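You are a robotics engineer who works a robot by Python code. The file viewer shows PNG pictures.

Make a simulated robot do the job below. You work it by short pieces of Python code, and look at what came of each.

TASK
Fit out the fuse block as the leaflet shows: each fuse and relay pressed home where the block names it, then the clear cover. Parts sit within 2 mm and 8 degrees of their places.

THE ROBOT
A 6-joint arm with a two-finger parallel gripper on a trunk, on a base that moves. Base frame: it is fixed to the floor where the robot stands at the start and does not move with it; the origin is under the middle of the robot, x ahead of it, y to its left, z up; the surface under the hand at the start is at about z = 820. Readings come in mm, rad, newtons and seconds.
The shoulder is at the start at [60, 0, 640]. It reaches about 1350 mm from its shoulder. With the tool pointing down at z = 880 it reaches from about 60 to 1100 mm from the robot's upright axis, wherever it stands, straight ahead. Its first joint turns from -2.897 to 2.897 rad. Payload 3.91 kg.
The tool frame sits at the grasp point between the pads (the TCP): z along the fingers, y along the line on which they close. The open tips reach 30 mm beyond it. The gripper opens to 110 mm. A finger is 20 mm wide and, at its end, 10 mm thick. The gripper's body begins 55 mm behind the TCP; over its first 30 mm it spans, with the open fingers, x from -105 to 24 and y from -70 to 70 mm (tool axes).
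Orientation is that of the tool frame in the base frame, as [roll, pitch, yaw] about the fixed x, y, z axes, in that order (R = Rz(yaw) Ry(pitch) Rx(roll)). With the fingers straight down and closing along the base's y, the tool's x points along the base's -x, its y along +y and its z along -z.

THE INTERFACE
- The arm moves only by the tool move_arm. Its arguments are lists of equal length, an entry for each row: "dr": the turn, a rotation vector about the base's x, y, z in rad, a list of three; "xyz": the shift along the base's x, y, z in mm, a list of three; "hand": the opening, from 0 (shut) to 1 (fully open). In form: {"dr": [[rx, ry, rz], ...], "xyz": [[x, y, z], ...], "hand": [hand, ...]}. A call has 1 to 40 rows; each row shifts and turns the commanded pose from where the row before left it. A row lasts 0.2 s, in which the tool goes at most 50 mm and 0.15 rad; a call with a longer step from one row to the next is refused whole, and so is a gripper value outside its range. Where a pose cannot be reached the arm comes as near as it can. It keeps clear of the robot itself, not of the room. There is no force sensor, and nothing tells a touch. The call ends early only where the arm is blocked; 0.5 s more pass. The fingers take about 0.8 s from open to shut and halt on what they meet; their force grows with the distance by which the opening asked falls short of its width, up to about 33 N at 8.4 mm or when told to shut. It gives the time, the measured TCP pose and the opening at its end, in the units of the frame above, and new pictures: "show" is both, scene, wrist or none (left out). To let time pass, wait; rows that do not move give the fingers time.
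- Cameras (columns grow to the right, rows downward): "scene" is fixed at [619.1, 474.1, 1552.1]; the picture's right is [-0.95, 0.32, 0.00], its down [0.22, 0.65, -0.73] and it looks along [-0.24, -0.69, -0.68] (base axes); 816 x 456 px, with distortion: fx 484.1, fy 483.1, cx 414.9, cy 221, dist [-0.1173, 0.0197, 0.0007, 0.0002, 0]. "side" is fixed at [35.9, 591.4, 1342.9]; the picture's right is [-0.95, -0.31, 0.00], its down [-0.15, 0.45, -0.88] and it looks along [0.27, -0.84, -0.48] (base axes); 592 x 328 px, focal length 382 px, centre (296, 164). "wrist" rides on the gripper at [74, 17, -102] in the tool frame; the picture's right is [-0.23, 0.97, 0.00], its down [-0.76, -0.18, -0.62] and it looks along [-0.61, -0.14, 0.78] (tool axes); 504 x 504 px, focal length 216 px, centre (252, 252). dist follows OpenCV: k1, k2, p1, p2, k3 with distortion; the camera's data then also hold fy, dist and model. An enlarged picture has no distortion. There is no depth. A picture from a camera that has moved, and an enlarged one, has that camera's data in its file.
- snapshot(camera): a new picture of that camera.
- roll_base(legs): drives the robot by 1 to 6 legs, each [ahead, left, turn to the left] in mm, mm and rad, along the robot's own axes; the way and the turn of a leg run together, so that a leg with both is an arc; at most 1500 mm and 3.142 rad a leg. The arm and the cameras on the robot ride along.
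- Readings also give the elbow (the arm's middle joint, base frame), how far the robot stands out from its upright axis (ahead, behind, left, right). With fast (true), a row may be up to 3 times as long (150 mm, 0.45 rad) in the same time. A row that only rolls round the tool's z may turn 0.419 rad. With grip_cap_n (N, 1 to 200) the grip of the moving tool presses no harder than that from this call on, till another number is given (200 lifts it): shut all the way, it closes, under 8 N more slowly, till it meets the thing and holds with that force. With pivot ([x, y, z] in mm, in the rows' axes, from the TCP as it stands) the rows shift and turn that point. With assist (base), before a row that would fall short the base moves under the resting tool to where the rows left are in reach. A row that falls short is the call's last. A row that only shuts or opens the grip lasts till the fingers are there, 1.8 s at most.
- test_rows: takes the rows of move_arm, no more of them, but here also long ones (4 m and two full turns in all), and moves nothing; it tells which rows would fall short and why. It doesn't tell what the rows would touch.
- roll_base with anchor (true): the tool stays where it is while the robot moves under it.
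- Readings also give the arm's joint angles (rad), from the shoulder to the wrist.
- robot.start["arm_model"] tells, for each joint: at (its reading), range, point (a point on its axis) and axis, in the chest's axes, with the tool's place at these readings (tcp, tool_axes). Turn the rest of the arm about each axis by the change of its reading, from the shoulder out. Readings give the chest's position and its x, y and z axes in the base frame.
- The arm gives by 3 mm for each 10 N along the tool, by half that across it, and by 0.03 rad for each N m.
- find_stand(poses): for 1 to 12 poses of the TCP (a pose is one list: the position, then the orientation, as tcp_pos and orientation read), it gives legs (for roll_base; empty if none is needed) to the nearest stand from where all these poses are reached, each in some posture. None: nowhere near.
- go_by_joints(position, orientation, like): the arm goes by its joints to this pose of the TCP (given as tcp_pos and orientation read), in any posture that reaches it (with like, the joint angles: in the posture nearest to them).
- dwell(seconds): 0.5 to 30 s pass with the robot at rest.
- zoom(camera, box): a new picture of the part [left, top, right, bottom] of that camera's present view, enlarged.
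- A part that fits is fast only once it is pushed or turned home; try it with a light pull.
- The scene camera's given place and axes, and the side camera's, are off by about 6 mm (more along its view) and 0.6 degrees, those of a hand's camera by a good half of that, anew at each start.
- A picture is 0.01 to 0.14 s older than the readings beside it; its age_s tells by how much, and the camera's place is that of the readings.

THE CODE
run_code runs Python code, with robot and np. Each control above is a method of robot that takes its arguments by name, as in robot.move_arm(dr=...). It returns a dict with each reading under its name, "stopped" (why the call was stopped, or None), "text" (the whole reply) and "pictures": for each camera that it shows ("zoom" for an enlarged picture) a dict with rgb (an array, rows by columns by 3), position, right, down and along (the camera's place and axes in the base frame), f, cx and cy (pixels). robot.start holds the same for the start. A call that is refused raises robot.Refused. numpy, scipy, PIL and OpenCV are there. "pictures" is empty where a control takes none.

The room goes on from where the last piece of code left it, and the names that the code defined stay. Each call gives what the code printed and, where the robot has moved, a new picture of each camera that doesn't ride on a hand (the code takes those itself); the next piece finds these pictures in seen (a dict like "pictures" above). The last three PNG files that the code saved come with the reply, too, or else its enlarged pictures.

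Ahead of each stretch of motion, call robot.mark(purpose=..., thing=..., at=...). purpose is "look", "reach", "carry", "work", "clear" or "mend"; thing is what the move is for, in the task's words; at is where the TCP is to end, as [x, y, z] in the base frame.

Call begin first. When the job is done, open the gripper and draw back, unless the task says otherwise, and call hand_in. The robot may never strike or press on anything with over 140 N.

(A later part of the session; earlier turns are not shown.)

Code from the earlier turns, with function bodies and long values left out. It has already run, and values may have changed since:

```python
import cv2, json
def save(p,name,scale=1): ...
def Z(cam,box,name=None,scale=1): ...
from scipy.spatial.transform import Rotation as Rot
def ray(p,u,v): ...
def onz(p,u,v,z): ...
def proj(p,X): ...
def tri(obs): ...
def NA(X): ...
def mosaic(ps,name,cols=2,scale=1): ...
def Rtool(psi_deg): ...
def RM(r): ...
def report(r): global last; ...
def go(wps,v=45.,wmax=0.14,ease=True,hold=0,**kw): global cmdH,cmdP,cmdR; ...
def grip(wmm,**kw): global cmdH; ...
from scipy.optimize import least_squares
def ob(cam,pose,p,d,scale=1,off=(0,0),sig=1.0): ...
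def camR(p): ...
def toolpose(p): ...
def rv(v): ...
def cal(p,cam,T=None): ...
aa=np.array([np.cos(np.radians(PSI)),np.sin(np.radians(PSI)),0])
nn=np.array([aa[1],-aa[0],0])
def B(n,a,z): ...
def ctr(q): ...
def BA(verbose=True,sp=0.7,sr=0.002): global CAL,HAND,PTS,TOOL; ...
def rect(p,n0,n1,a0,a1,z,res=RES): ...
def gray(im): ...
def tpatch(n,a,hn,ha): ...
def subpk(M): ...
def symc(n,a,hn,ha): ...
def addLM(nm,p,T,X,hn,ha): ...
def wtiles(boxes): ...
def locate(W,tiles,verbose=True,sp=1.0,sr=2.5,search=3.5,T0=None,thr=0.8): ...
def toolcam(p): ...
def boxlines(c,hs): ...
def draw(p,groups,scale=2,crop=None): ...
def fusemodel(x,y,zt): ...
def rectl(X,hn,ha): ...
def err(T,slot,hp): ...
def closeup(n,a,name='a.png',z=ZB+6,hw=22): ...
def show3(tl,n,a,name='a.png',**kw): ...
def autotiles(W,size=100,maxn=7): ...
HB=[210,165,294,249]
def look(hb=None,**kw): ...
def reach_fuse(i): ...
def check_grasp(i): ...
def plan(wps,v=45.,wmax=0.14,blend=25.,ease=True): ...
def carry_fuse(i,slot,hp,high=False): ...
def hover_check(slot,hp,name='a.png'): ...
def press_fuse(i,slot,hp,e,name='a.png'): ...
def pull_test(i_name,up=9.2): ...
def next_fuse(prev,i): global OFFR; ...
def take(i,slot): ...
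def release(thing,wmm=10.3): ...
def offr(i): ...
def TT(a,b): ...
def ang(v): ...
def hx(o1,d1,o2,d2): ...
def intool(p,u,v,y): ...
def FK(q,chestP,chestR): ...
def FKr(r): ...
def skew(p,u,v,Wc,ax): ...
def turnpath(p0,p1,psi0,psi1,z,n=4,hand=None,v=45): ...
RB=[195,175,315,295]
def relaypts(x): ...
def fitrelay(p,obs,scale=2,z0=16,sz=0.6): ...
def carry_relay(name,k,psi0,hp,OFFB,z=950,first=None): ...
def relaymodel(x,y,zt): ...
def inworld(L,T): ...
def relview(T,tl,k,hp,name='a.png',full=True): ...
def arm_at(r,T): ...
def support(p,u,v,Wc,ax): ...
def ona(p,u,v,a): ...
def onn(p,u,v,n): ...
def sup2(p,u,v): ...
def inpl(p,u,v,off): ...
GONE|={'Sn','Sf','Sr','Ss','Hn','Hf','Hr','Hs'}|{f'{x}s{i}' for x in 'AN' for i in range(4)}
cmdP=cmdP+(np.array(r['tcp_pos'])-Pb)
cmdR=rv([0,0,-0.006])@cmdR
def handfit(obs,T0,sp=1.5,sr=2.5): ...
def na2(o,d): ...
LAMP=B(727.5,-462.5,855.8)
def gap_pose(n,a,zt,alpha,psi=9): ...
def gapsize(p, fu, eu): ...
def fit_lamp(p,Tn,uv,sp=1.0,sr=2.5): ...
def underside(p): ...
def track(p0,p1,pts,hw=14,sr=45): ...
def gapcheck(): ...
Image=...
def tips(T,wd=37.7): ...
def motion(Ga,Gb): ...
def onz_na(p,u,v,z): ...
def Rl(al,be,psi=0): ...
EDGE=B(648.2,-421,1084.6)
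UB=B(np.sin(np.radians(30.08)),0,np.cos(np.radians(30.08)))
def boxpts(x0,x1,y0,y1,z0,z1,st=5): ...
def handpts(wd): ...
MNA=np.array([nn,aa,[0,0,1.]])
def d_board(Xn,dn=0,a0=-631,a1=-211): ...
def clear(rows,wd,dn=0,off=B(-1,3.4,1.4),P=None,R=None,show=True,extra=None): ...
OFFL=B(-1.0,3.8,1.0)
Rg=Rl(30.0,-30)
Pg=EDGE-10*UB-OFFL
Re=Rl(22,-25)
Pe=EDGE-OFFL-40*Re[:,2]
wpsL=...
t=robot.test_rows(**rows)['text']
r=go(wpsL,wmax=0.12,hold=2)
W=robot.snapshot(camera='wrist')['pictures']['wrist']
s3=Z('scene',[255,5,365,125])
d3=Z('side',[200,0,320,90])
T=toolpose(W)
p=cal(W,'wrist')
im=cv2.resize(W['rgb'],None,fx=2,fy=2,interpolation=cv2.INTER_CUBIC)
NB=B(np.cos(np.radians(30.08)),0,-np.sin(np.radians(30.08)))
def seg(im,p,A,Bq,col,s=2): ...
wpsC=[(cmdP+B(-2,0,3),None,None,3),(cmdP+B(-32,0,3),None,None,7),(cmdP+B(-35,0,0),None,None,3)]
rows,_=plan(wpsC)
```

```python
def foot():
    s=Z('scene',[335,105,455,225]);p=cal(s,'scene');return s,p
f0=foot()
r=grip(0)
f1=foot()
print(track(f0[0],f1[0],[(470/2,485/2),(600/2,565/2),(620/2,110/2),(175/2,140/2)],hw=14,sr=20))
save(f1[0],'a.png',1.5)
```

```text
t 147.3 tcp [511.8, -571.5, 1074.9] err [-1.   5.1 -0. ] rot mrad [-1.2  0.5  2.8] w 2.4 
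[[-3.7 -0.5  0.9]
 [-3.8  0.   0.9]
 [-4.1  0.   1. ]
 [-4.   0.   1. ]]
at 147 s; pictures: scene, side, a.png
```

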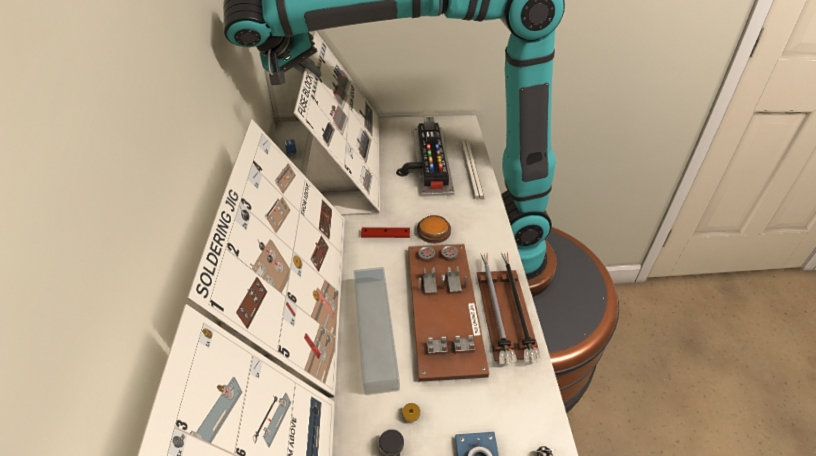

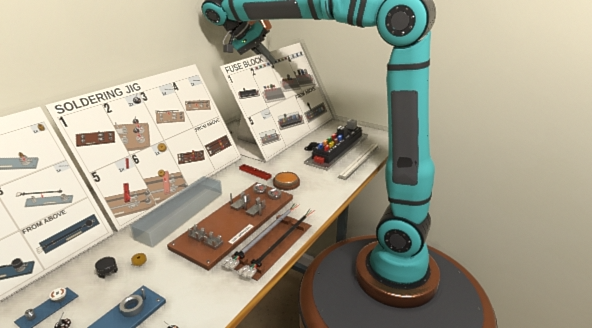

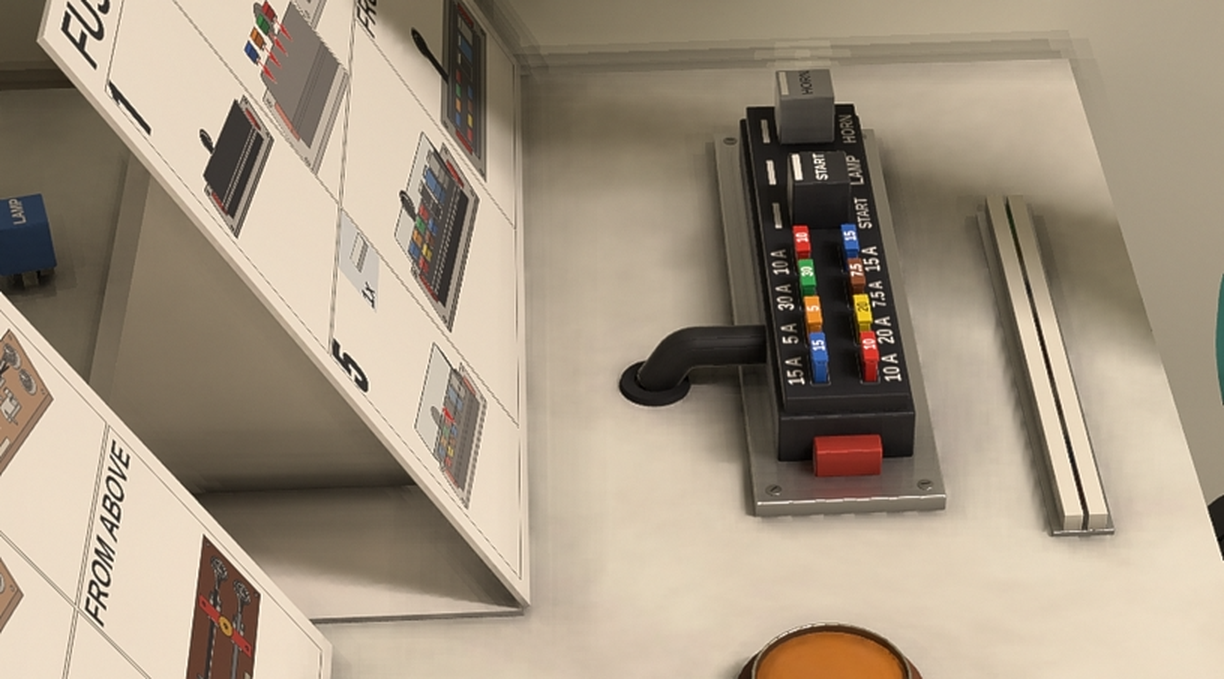

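```python
wpsC=[(cmdP+B(-2,0,3),None,None,3),(cmdP+B(-35,0,3),None,None,7),(cmdP+B(-38,0,0),None,None,3)]
rows,_=plan(wpsC);t=robot.test_rows(**rows)['text'];print(len(rows['dr']),t);assert 'every row' in t
robot.mark(purpose='carry',thing='leaflet (35 mm forward, to free the LAMP relay)',at=(cmdP+OFFL+B(-38,0,0)).tolist())
r=go(wpsC,hold=2)
f2=foot();d4=Z('side',[255,105,365,175]);save(f2[0],'a.png',2);save(d4,'b.png',2.5)
s4=Z('scene',[255,5,365,125]);save(s4,'c.png',2)
```

```text
9 every row is in reach
t 149.6 tcp [474.8, -562.1, 1075.4] err [-1.3  4.7  0.5] rot mrad [-1.2  2.3  4. ] w 2.5
at 150 s; pictures: scene, side, a.png, b.png, c.png
```

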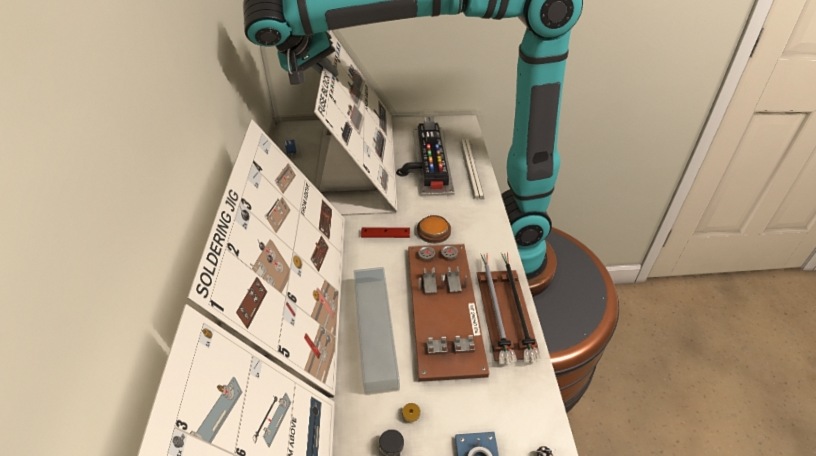

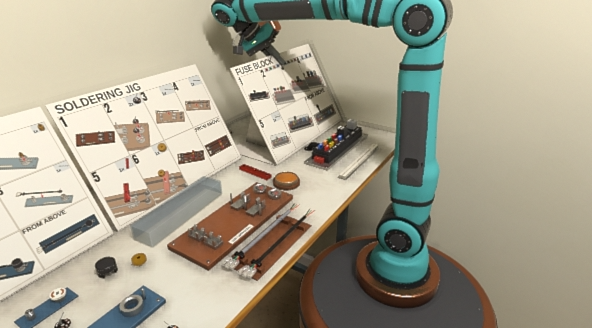

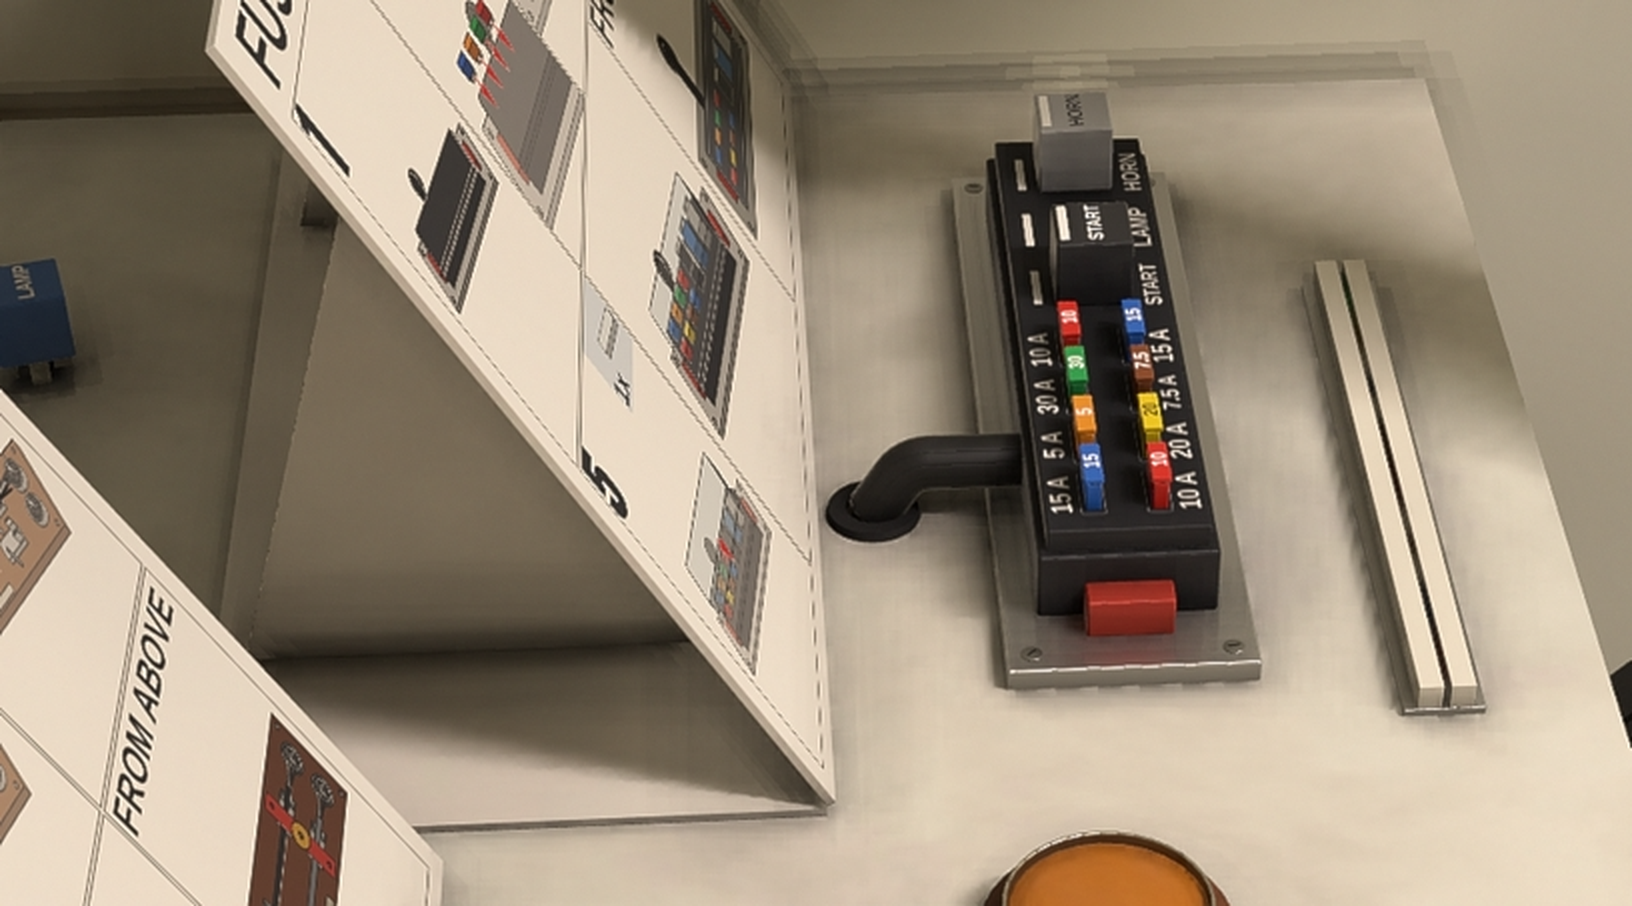

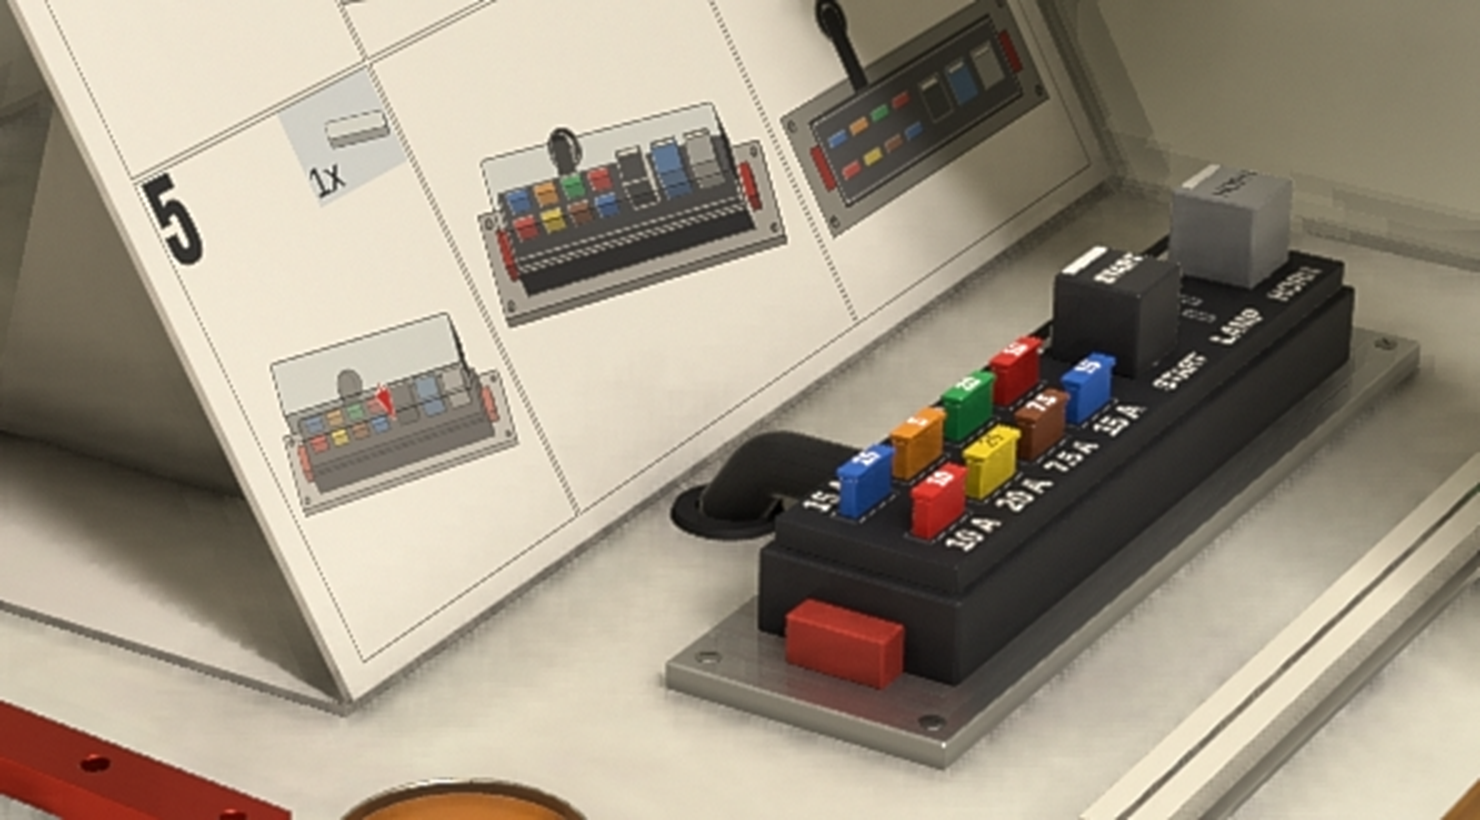

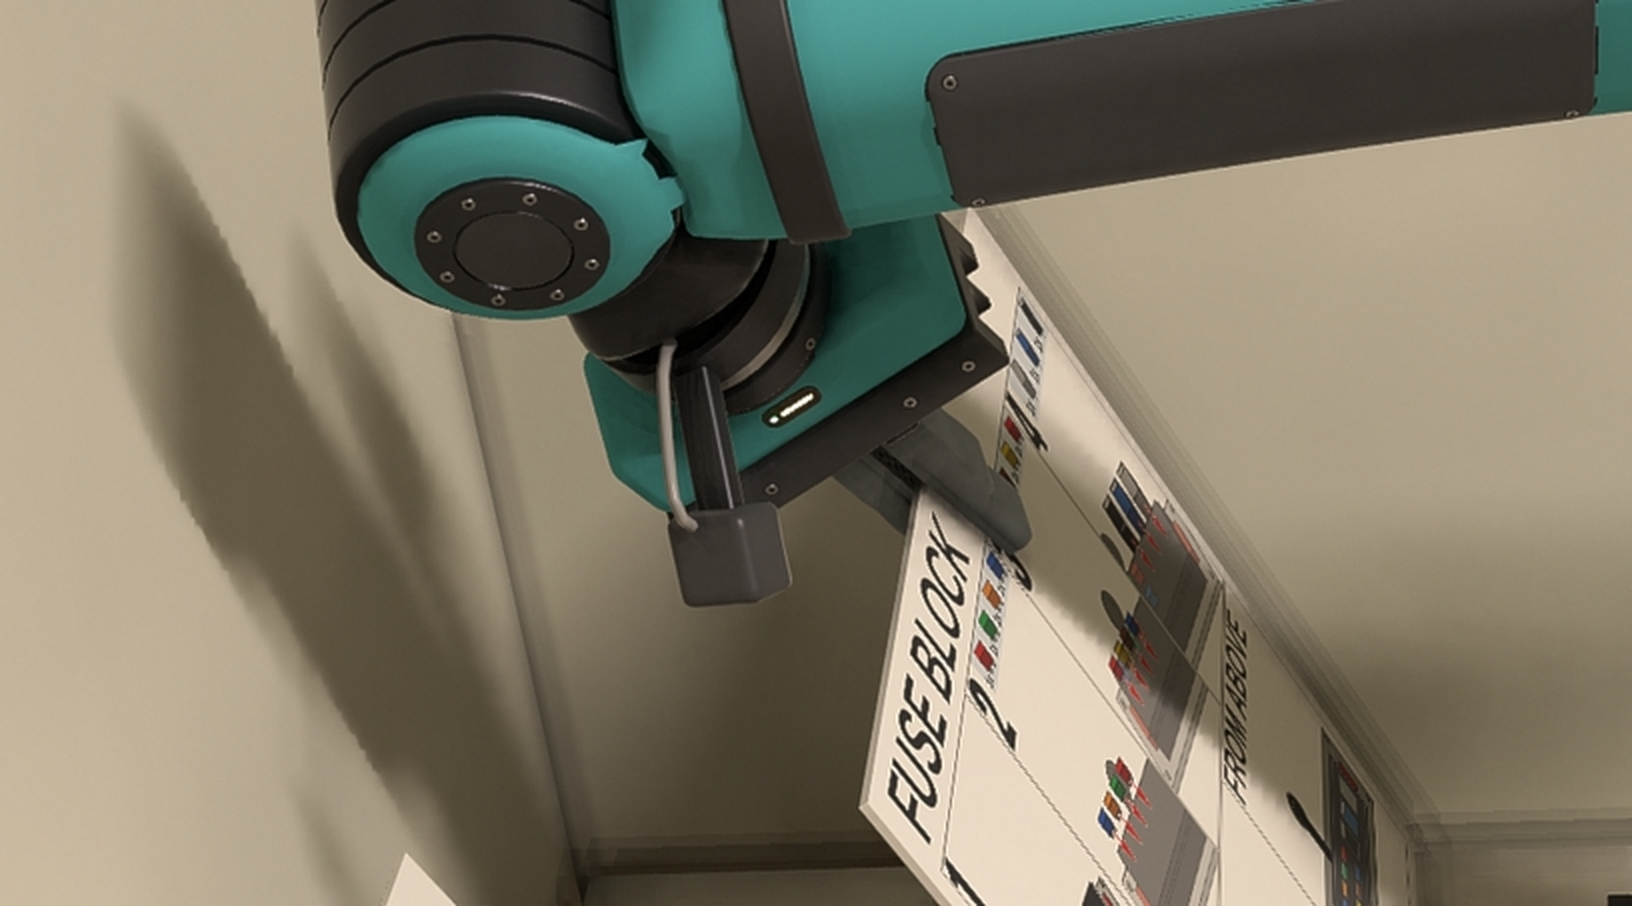

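```python
ps,pd=f2[1],cal(d4,'side')
for nm,us,ud in[('foot near',(833,803),(352,702)),('line5',(811,560),(577,515)),('line far',(795,300),(857,320))]:
    X,r=tri([(ps,us[0]/2,us[1]/2),(pd,ud[0]/2.5,ud[1]/2.5)]);print(nm,np.round(NA(X),1),np.round(r,1))
print('foot far',onz_na(ps,804/2,87/2,825))
print('top near corner',ona(cal(s4,'scene'),877/2,803/2,-210.6),'before',ona(cal(s3,'scene'),736/2,806/2,-210.6))
DN=-36.5
E2=EDGE+B(DN,0,0)
Re2=Rl(22,-25)
Pt,Rt=gap_pose(727.7,-462.5,853.5,5.5,12)
wpsD=[(E2-OFFL-14*Rl(27,-28)[:,2],Rl(27,-28),None,14),(E2-OFFL-42*Re2[:,2],Re2,None,18),(B(665,-430,1134),Rl(10,-14),None,25),(B(702,-453,1090),Rl(3,-4,3),None,35),(B(720,-463,1000),Rl(2,0,8),None,45),(B(728,-465.5,915),Rl(4,0,12),None,40),(Pt-OFFL+B(0,0,8),Rl(5.2,0,12),None,16),(Pt-OFFL,Rt,None,6)]
rows,_=plan(wpsD,wmax=0.12);t=robot.test_rows(**rows)['text'];print(len(rows['dr']),t);clear(rows,38,dn=DN)
```

```text
foot near [ 458.5 -211.6  824.4] [0.1 0.1]
line5 [ 461.7 -320.9  831.7] [0.9 0.9]
line far [ 462.4 -472.1  832.3] [0. 0.]
foot far [ 454.7 -630.8  825. ]
top near corner [ 605.3 -210.6 1084.7] before [ 642.2 -210.6 1085. ]
16 every row is in reach
0 [ 609. -420. 1082.] wrist [ 696. -319. 1238.] J5 114 forearm 158.3 {'body': 32, 'copper': 38, 'cam': 21, 'neck': 67, 'f+': 16, 'f-': 18}
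1 [ 615. -416. 1093.] wrist [ 699. -319. 1253.] J5 114 forearm 171.6 {'body': 46, 'copper': 51, 'cam': 37, 'neck': 66, 'f+': 16, 'f-': 17}
2 [ 621. -410. 1107.] wrist [ 698. -318. 1273.] J5 114 forearm 188.8 {'body': 63, 'copper': 66, 'cam': 56, 'neck': 67, 'f+': 16, 'f-': 17}
3 [ 628. -405. 1121.] wrist [ 696. -320. 1295.] J5 113 forearm 206.6 {'body': 80, 'copper': 81, 'cam': 76, 'neck': 68, 'f+': 21, 'f-': 17}
4 [ 643. -414. 1127.] wrist [ 698. -344. 1312.] J5 110 forearm 220.7 {'body': 77, 'copper': 88, 'cam': 90, 'neck': 65, 'f+': 40, 'f-': 18}
5 [ 659. -424. 1133.] wrist [ 699. -369. 1327.] J5 106 forearm 232.6 {'body': 69, 'copper': 84, 'cam': 81, 'neck': 64, 'f+': 60, 'f-': 26}
6 [ 677. -435. 1120.] wrist [ 703. -398. 1319.] J5 101 forearm 226.3 {'body': 57, 'copper': 73, 'cam': 70, 'neck': 59, 'f+': 79, 'f-': 29}
7 [ 697. -447. 1096.] wrist [ 710. -429. 1300.] J5 95 forearm 210.0 {'body': 43, 'copper': 58, 'cam': 59, 'neck': 52, 'f+': 69, 'f-': 49}
8 [ 708. -453. 1057.] wrist [ 717. -445. 1262.] J5 90 forearm 179.1 {'body': 33, 'copper': 46, 'cam': 53, 'neck': 45, 'f+': 59, 'f-': 62}
9 [ 716. -458. 1015.] wrist [ 724. -456. 1219.] J5 86 forearm 145.1 {'body': 25, 'copper': 34, 'cam': 48, 'neck': 38, 'f+': 51, 'f-': 72}
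10 [ 722. -460.  975.] wrist [ 731. -460. 1180.] J5 83 forearm 113.8 {'body': 18, 'copper': 24, 'cam': 44, 'neck': 31, 'f+': 45, 'f-': 92}
11 [ 725. -462.  936.] wrist [ 738. -462. 1141.] J5 80 forearm 84.6 {'body': 12, 'copper': 16, 'cam': 40, 'neck': 24, 'f+': 41, 'f-': 91}
12 [ 728. -462.  909.] wrist [ 744. -462. 1113.] J5 78 forearm 65.2 {'body': 8, 'copper': 10, 'cam': 36, 'neck': 18, 'f+': 37, 'f-': 87}
13 [ 730. -463.  894.] wrist [ 749. -463. 1098.] J5 77 forearm 55.2 {'body': 4, 'copper': 6, 'cam': 32, 'neck': 13, 'f+': 34, 'f-': 85}
14 [ 731. -463.  887.] wrist [ 750. -463. 1091.] J5 76 forearm 50.5 {'body': 4, 'copper': 6, 'cam': 32, 'neck': 12, 'f+': 33, 'f-': 84}
15 [ 731. -463.  884.] wrist [ 750. -463. 1088.] J5 76 forearm 48.5 {'body': 4, 'copper': 5, 'cam': 31, 'neck': 11, 'f+': 33, 'f-': 84}
at 150 s; pictures: scene, side
```

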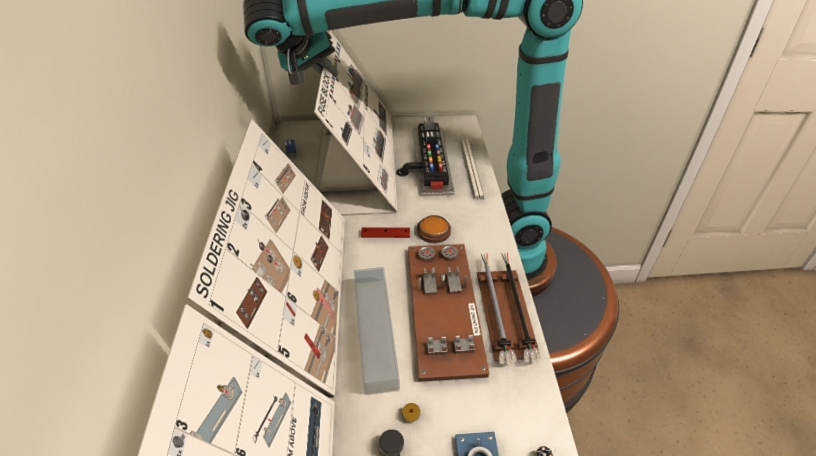

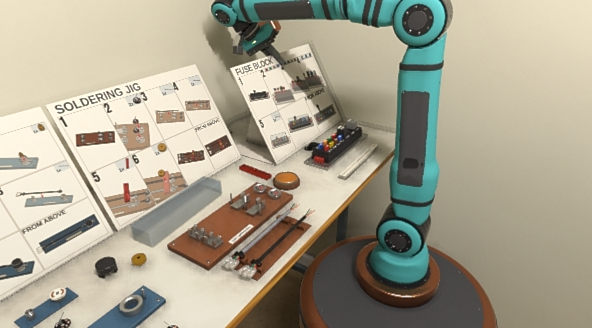

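```python
DN=-37.5;E2=EDGE+B(DN,0,0);OFFG=B(-0.8,3.1,0.5)
Pt,Rt=gap_pose(727.3,-462.5,848.5,4.5,12.5)
wpsD=[(E2-OFFL-14*Rl(27,-28)[:,2],Rl(27,-28),None,14),(E2-OFFL-42*Re2[:,2],Re2,None,18),(B(665,-430,1134),Rl(10,-14),None,25),(B(702,-453,1090),Rl(3,-4,3),None,35),(B(720,-463,1000),Rl(2,0,8),None,45),(B(728,-465.5,920),Rl(3.5,0,12.5),None,40),(Pt-OFFG+B(0,0,14),Rt,None,16),(Pt-OFFG,Rt,None,7)]
robot.mark(purpose='clear',thing='leaflet',at=(E2-42*Re2[:,2]).tolist())
grip(38)
rows,_=plan(wpsD,wmax=0.12);t=robot.test_rows(**rows)['text'];print(len(rows['dr']),t);clear(rows,38,dn=DN,off=OFFG);assert 'every row' in t
f3=foot();print('leaflet after release',track(f2[0],f3[0],[(605/2,485/2),(725/2,565/2),(720/2,110/2),(325/2,140/2)],hw=14,sr=20))
robot.mark(purpose='reach',thing='LAMP relay',at=Pt.tolist())
r=go(wpsD,wmax=0.12,hold=2)
f4=foot();print('leaflet now',track(f3[0],f4[0],[(605/2,485/2),(725/2,565/2),(720/2,110/2),(325/2,140/2)],hw=14,sr=20))
def gc2():
    d_=Z('side',[232,20,312,76]);w_=Z('wrist',[200,185,310,295]);s2_=Z('scene',[268,118,318,168])
    a_=cv2.resize(w_['rgb'],(904,904),interpolation=cv2.INTER_CUBIC)
    b_=np.vstack([cv2.resize(p['rgb'],(816,452),interpolation=cv2.INTER_CUBIC) for p in(d_,s2_)]);Image.fromarray(np.hstack([a_,b_])).save('a.png')
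    Tn=toolpose(w_);print(' tip',NA(Tn[0]+30*Tn[1][:,2]),'wrist',NA(Tn[0]-205*Tn[1][:,2]));return d_,w_,s2_
H1=gc2()
```

```text
t 150.2 tcp [475.3, -561.8, 1075.2] err [-0.8  5.   0.3] rot mrad [-3.2  0.5  7.8] w 37.9 
17 every row is in reach
0 [ 609. -420. 1081.] wrist [ 695. -319. 1237.] J5 114 forearm 157.7 {'body': 32, 'copper': 38, 'cam': 21, 'neck': 67, 'f+': 17, 'f-': 17}
1 [ 615. -416. 1092.] wrist [ 698. -319. 1252.] J5 114 forearm 171.0 {'body': 46, 'copper': 51, 'cam': 36, 'neck': 67, 'f+': 17, 'f-': 16}
2 [ 620. -410. 1106.] wrist [ 697. -318. 1272.] J5 114 forearm 187.9 {'body': 62, 'copper': 65, 'cam': 55, 'neck': 67, 'f+': 17, 'f-': 16}
3 [ 627. -405. 1120.] wrist [ 695. -320. 1293.] J5 113 forearm 205.5 {'body': 79, 'copper': 80, 'cam': 75, 'neck': 69, 'f+': 20, 'f-': 17}
4 [ 642. -414. 1126.] wrist [ 697. -343. 1310.] J5 110 forearm 219.5 {'body': 78, 'copper': 88, 'cam': 91, 'neck': 66, 'f+': 40, 'f-': 17}
5 [ 658. -423. 1132.] wrist [ 699. -368. 1325.] J5 106 forearm 231.2 {'body': 69, 'copper': 84, 'cam': 81, 'neck': 64, 'f+': 59, 'f-': 25}
6 [ 676. -434. 1120.] wrist [ 703. -396. 1320.] J5 101 forearm 226.5 {'body': 58, 'copper': 74, 'cam': 71, 'neck': 59, 'f+': 78, 'f-': 29}
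7 [ 696. -446. 1097.] wrist [ 709. -427. 1301.] J5 96 forearm 210.7 {'body': 44, 'copper': 59, 'cam': 60, 'neck': 52, 'f+': 71, 'f-': 49}
8 [ 707. -453. 1061.] wrist [ 716. -444. 1265.] J5 91 forearm 182.0 {'body': 34, 'copper': 47, 'cam': 53, 'neck': 45, 'f+': 60, 'f-': 62}
9 [ 716. -458. 1019.] wrist [ 723. -455. 1224.] J5 86 forearm 148.5 {'body': 26, 'copper': 35, 'cam': 48, 'neck': 38, 'f+': 52, 'f-': 72}
10 [ 721. -461.  979.] wrist [ 730. -461. 1184.] J5 83 forearm 117.3 {'body': 19, 'copper': 25, 'cam': 44, 'neck': 32, 'f+': 46, 'f-': 91}
11 [ 725. -462.  941.] wrist [ 736. -462. 1146.] J5 80 forearm 88.5 {'body': 13, 'copper': 16, 'cam': 42, 'neck': 25, 'f+': 41, 'f-': 92}
12 [ 728. -462.  914.] wrist [ 741. -462. 1118.] J5 78 forearm 68.5 {'body': 9, 'copper': 10, 'cam': 39, 'neck': 20, 'f+': 38, 'f-': 88}
13 [ 729. -462.  898.] wrist [ 744. -462. 1103.] J5 77 forearm 58.1 {'body': 7, 'copper': 8, 'cam': 36, 'neck': 17, 'f+': 36, 'f-': 86}
14 [ 730. -463.  888.] wrist [ 746. -463. 1093.] J5 76 forearm 51.1 {'body': 6, 'copper': 7, 'cam': 35, 'neck': 16, 'f+': 35, 'f-': 86}
15 [ 730. -463.  882.] wrist [ 746. -463. 1086.] J5 75 forearm 46.3 {'body': 6, 'copper': 7, 'cam': 35, 'neck': 16, 'f+': 35, 'f-': 86}
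16 [ 730. -463.  878.] wrist [ 746. -463. 1083.] J5 75 forearm 44.0 {'body': 6, 'copper': 7, 'cam': 35, 'neck': 16, 'f+': 35, 'f-': 86}
leaflet after release [[ 0.   0.   1. ]
 [-0.  -0.   1. ]
 [-0.1  0.   1. ]
 [ 0.   0.   1. ]]
t 154.1 tcp [583.1, -632.3, 878.4] err [-2.5  6.   0.5] rot mrad [ 0.7 -7.1  3.5] w 37.9 
leaflet now [[ 0.2 -0.3  1. ]
 [ 0.1  0.1  0.9]
 [ 0.1 -0.3  1. ]
 [ 1.1  0.9  1. ]]
 tip [ 723.5 -461.7  848.6] wrist [ 740.7 -461.9 1082.9]
at 154 s; pictures: scene, side, a.png
```

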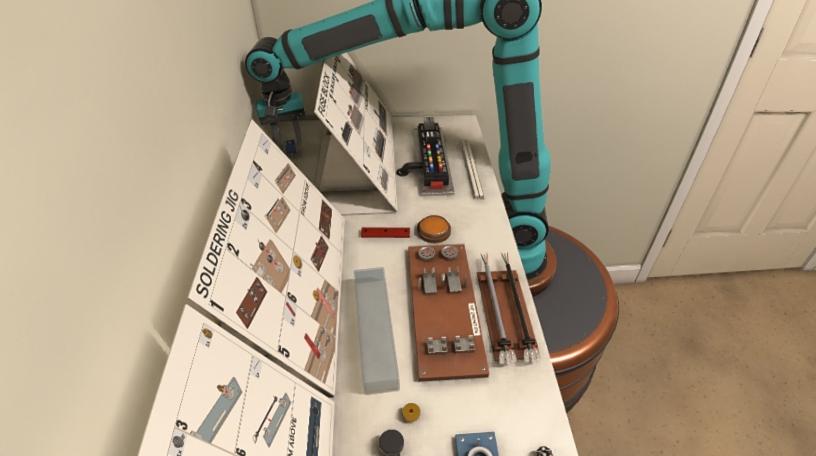

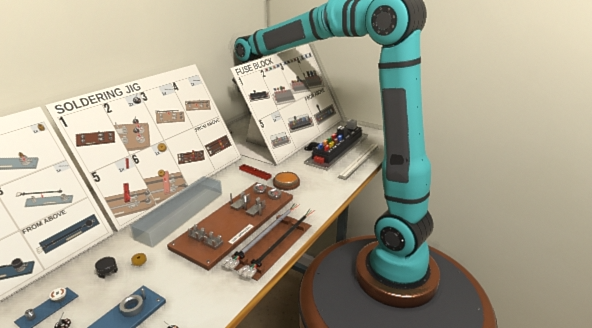

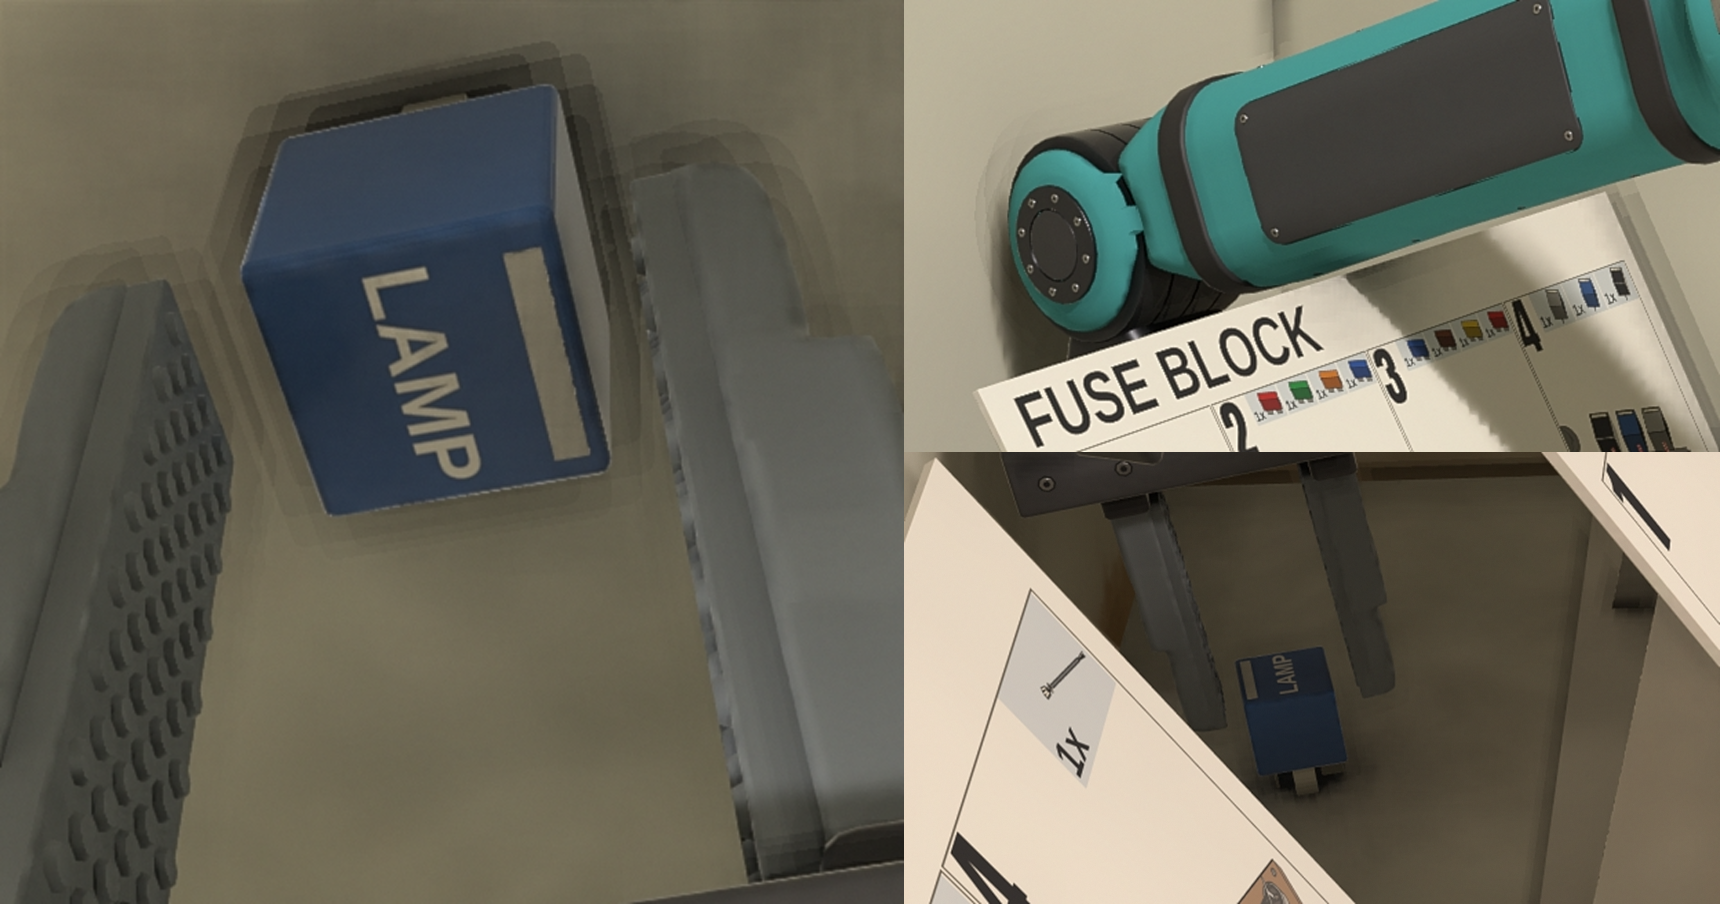

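```python
w=H1[1];k=504/904
uv=[(541*k-.2,247*k-.2),(590*k-.2,455*k-.2),(554*k-.2,462*k-.2),(504*k-.2,254*k-.2)]
T=fit_lamp(w,toolpose(w),uv,sp=2,sr=4);tips(T)
print(RB,HB,GONE)
d_=Z('side',[250,35,300,65],'a.png',2.5)
```

```text
fit [ 2.5 -1.  -0.1 -0.1 -0.4  0.4] [-0.1  0.1 -0.6  0.7  0.9 -0.6 -0.  -0.1]
  finger 1 [[742.3, -448.1, 847.3], [746.7, -467.6, 846.9]]
  finger -1 [[705.6, -456.4, 849.9], [710.0, -475.9, 849.6]]
  wrist [ 743.3 -462.3 1082.8]  relay top in tool [-0.7  0.6 22.6]
[195, 175, 315, 295] [210, 165, 294, 249] {'Ns3', 'Hf', 'Hn', 'As2', 'Ns1', 'Hr', 'Hs', 'Sf', 'Sr', 'Ns2', 'F5', 'Ns0', 'F6', 'F2', 'Sn', 'F1', 'As1', 'F3', 'As3', 'As0', 'Ss', 'F4', 'F0', 'F7'}
at 154 s; pictures: a.png
```

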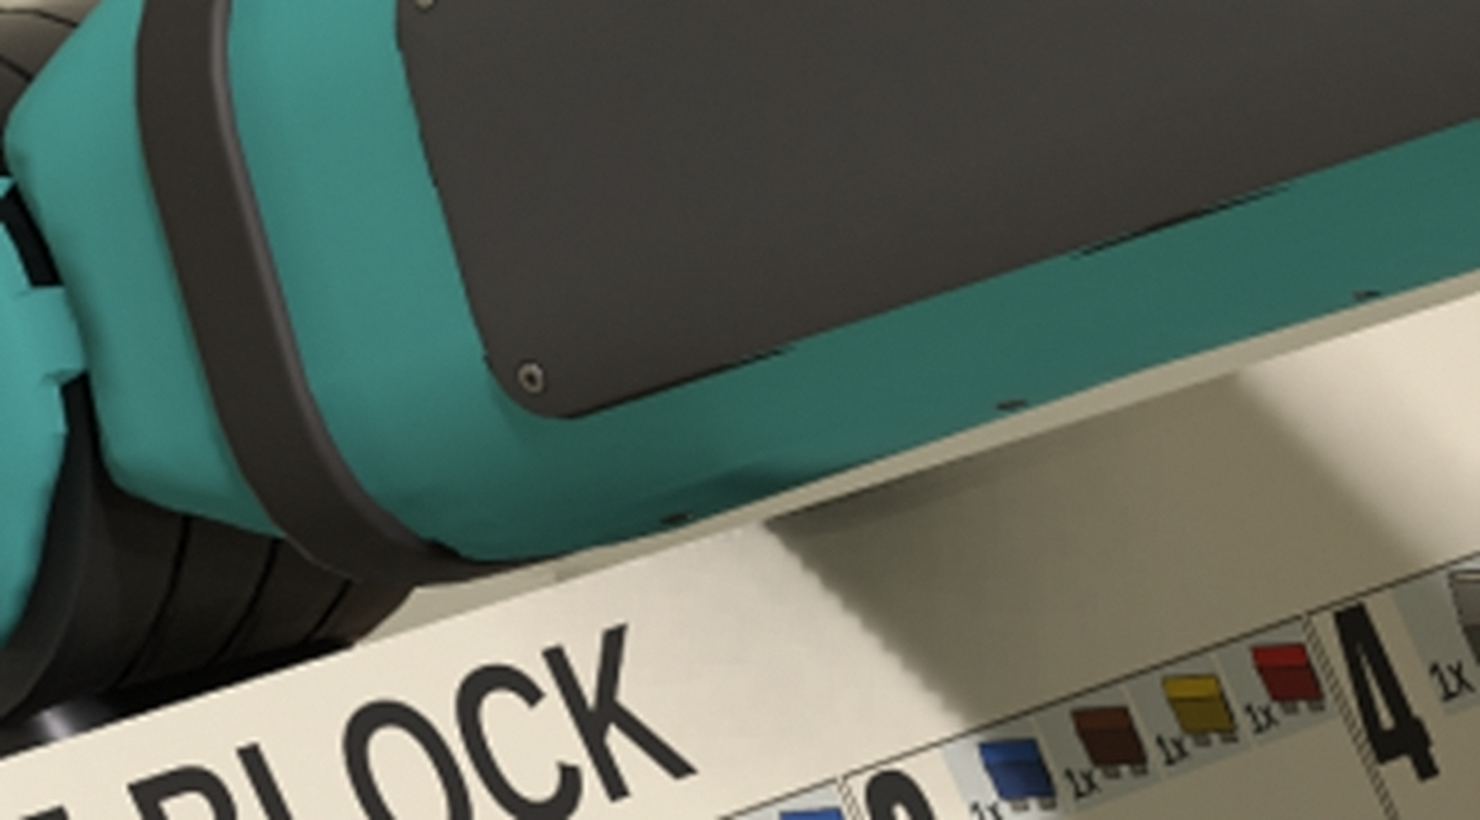

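```python
go([(cmdP+B(1.0,0,-2.3),None,None,3)],ease=False)
grip(0)
H2=gc2();f5=foot();print('leaflet',track(f4[0],f5[0],[(605/2,485/2),(725/2,565/2),(720/2,110/2),(325/2,140/2)],hw=14,sr=20))
```

```text
t 154.9 tcp [583.1, -634.2, 877.6] err [-3.5  4.3  2. ] rot mrad [ 0.7 -7.1  4.5] w 37.9 
t 155.4 tcp [585.2, -633.2, 876.8] err [-1.4  5.3  1.2] rot mrad [ 0.7 -7.1  4.5] w 24.8 
 tip [ 728.1 -461.8  845.9] wrist [ 745.9 -462.7 1080.2]
leaflet [[-0.   0.   1. ]
 [-0.  -0.   1. ]
 [-0.1  0.1  1. ]
 [-0.1  0.1  1. ]]
at 155 s; pictures: scene, side, a.png
```

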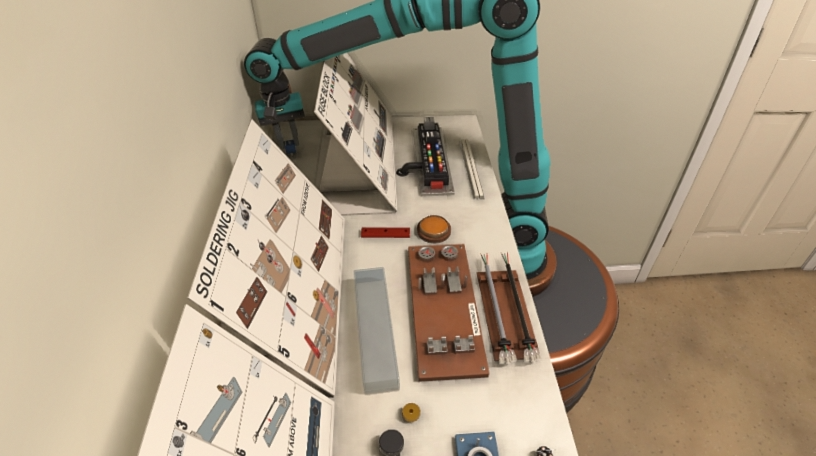

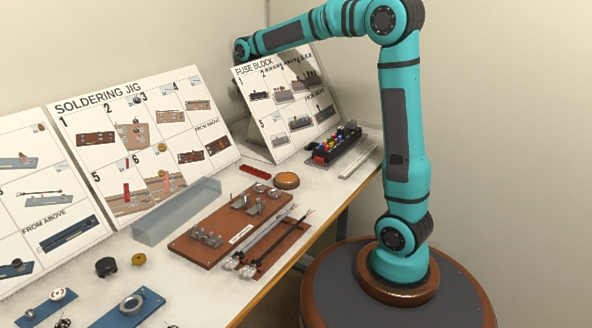

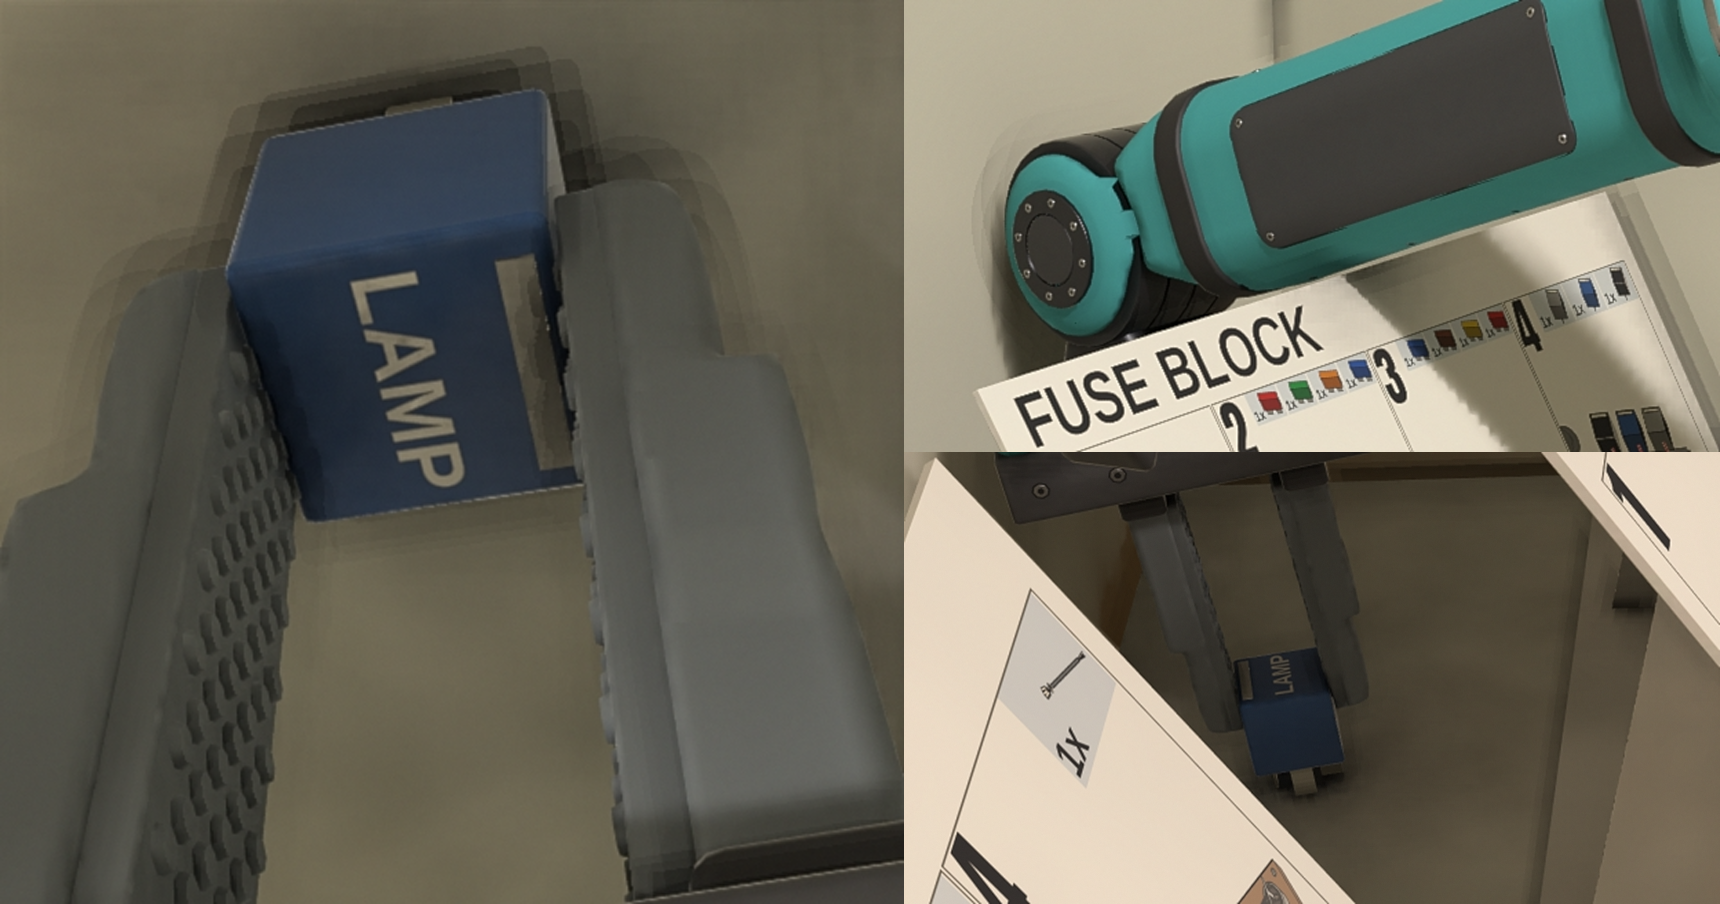

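```python
T_H1=T
c,s_=np.cos(np.radians(13.6)),np.sin(np.radians(13.6));eyL=B(c,s_,0);exL=B(-s_,c,0)
RL0=np.array([exL,eyL,[0,0,-1.]]).T   # relay frame like the tool's: z down, origin at top centre
p1=cal(H1[1],'wrist',T_H1);k=504/904
def hit(p,u,v,ax,val):
    o,d=ray(p,u,v);o=RL0.T@(o-LAMP);d=RL0.T@d;return o+d*(val-o[ax])/d[ax]
FE=[((385,290),2,0),((420,275),2,0),((440,468),2,0),((410,400),2,0),((505,256),2,0),((556,460),2,0),((333,511),2,0),((283,143),0,12.8),((550,90),0,12.8),((408,108),0,8.8),((462,98),0,8.8)]
FX=np.array([hit(p1,u*k-.2,v*k-.2,ax,val) for (u,v),ax,val in FE]);print(np.round(FX,1))
def inhand(w,x0=None,hw=9,sr=22,show=None):
    uv0=np.array([(u*k-.2,v*k-.2) for (u,v),_,_ in FE]);m=track(H1[1],w,uv0,hw=hw,sr=sr);uv=uv0+m[:,:2];ok=m[:,2]>0.8
    pt=toolcam(w)
    def res(x): return (proj(pt,x[:3]+FX[ok]@rv(x[3:]/1000).T)-uv[ok]).ravel()
    s=least_squares(res,np.array([0,0,21,0,0,0.]),loss='soft_l1',f_scale=0.5);sd=0.5*np.sqrt(np.diag(np.linalg.inv(s.jac.T@s.jac)))
    print('match',np.round(m[:,2],2).tolist(),'\n in hand',np.round(s.x,1).tolist(),'sd',np.round(sd,1).tolist(),'res',np.round(np.abs(s.fun).max(),1));return s.x[:3],rv(s.x[3:]/1000)
print('before',T_H1[1].T@(LAMP-T_H1[0]),Rot.from_matrix(T_H1[1].T@RL0).as_rotvec()*1000)
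hpL,RhL=inhand(H2[1])
```

```text
[[  8.9  -1.4   0. ]
 [  9.6   1.7   0. ]
 [ -9.   -1.2  -0. ]
 [ -1.7  -2.1   0. ]
 [  9.9   8.6   0. ]
 [-10.    8.7   0. ]
 [-11.7 -11.6   0. ]
 [ 12.8 -12.2  23.4]
 [ 12.8  12.4  23.2]
 [  8.8  -2.5  35.1]
 [  8.8   2.8  34.8]]
before [-0.7  0.6 22.6] [-70.5 -17.7 -14.9]
match [0.98, 0.98, 0.98, 0.95, 0.98, 0.94, 0.95, 0.79, 0.91, 0.97, 0.97] 
 in hand [0.4, -0.3, 20.3, -53.0, -16.8, 20.0] sd [0.2, 0.1, 0.3, 2.0, 2.5, 2.9] res 0.6
at 155 s; pictures: none, as the robot has not moved
```

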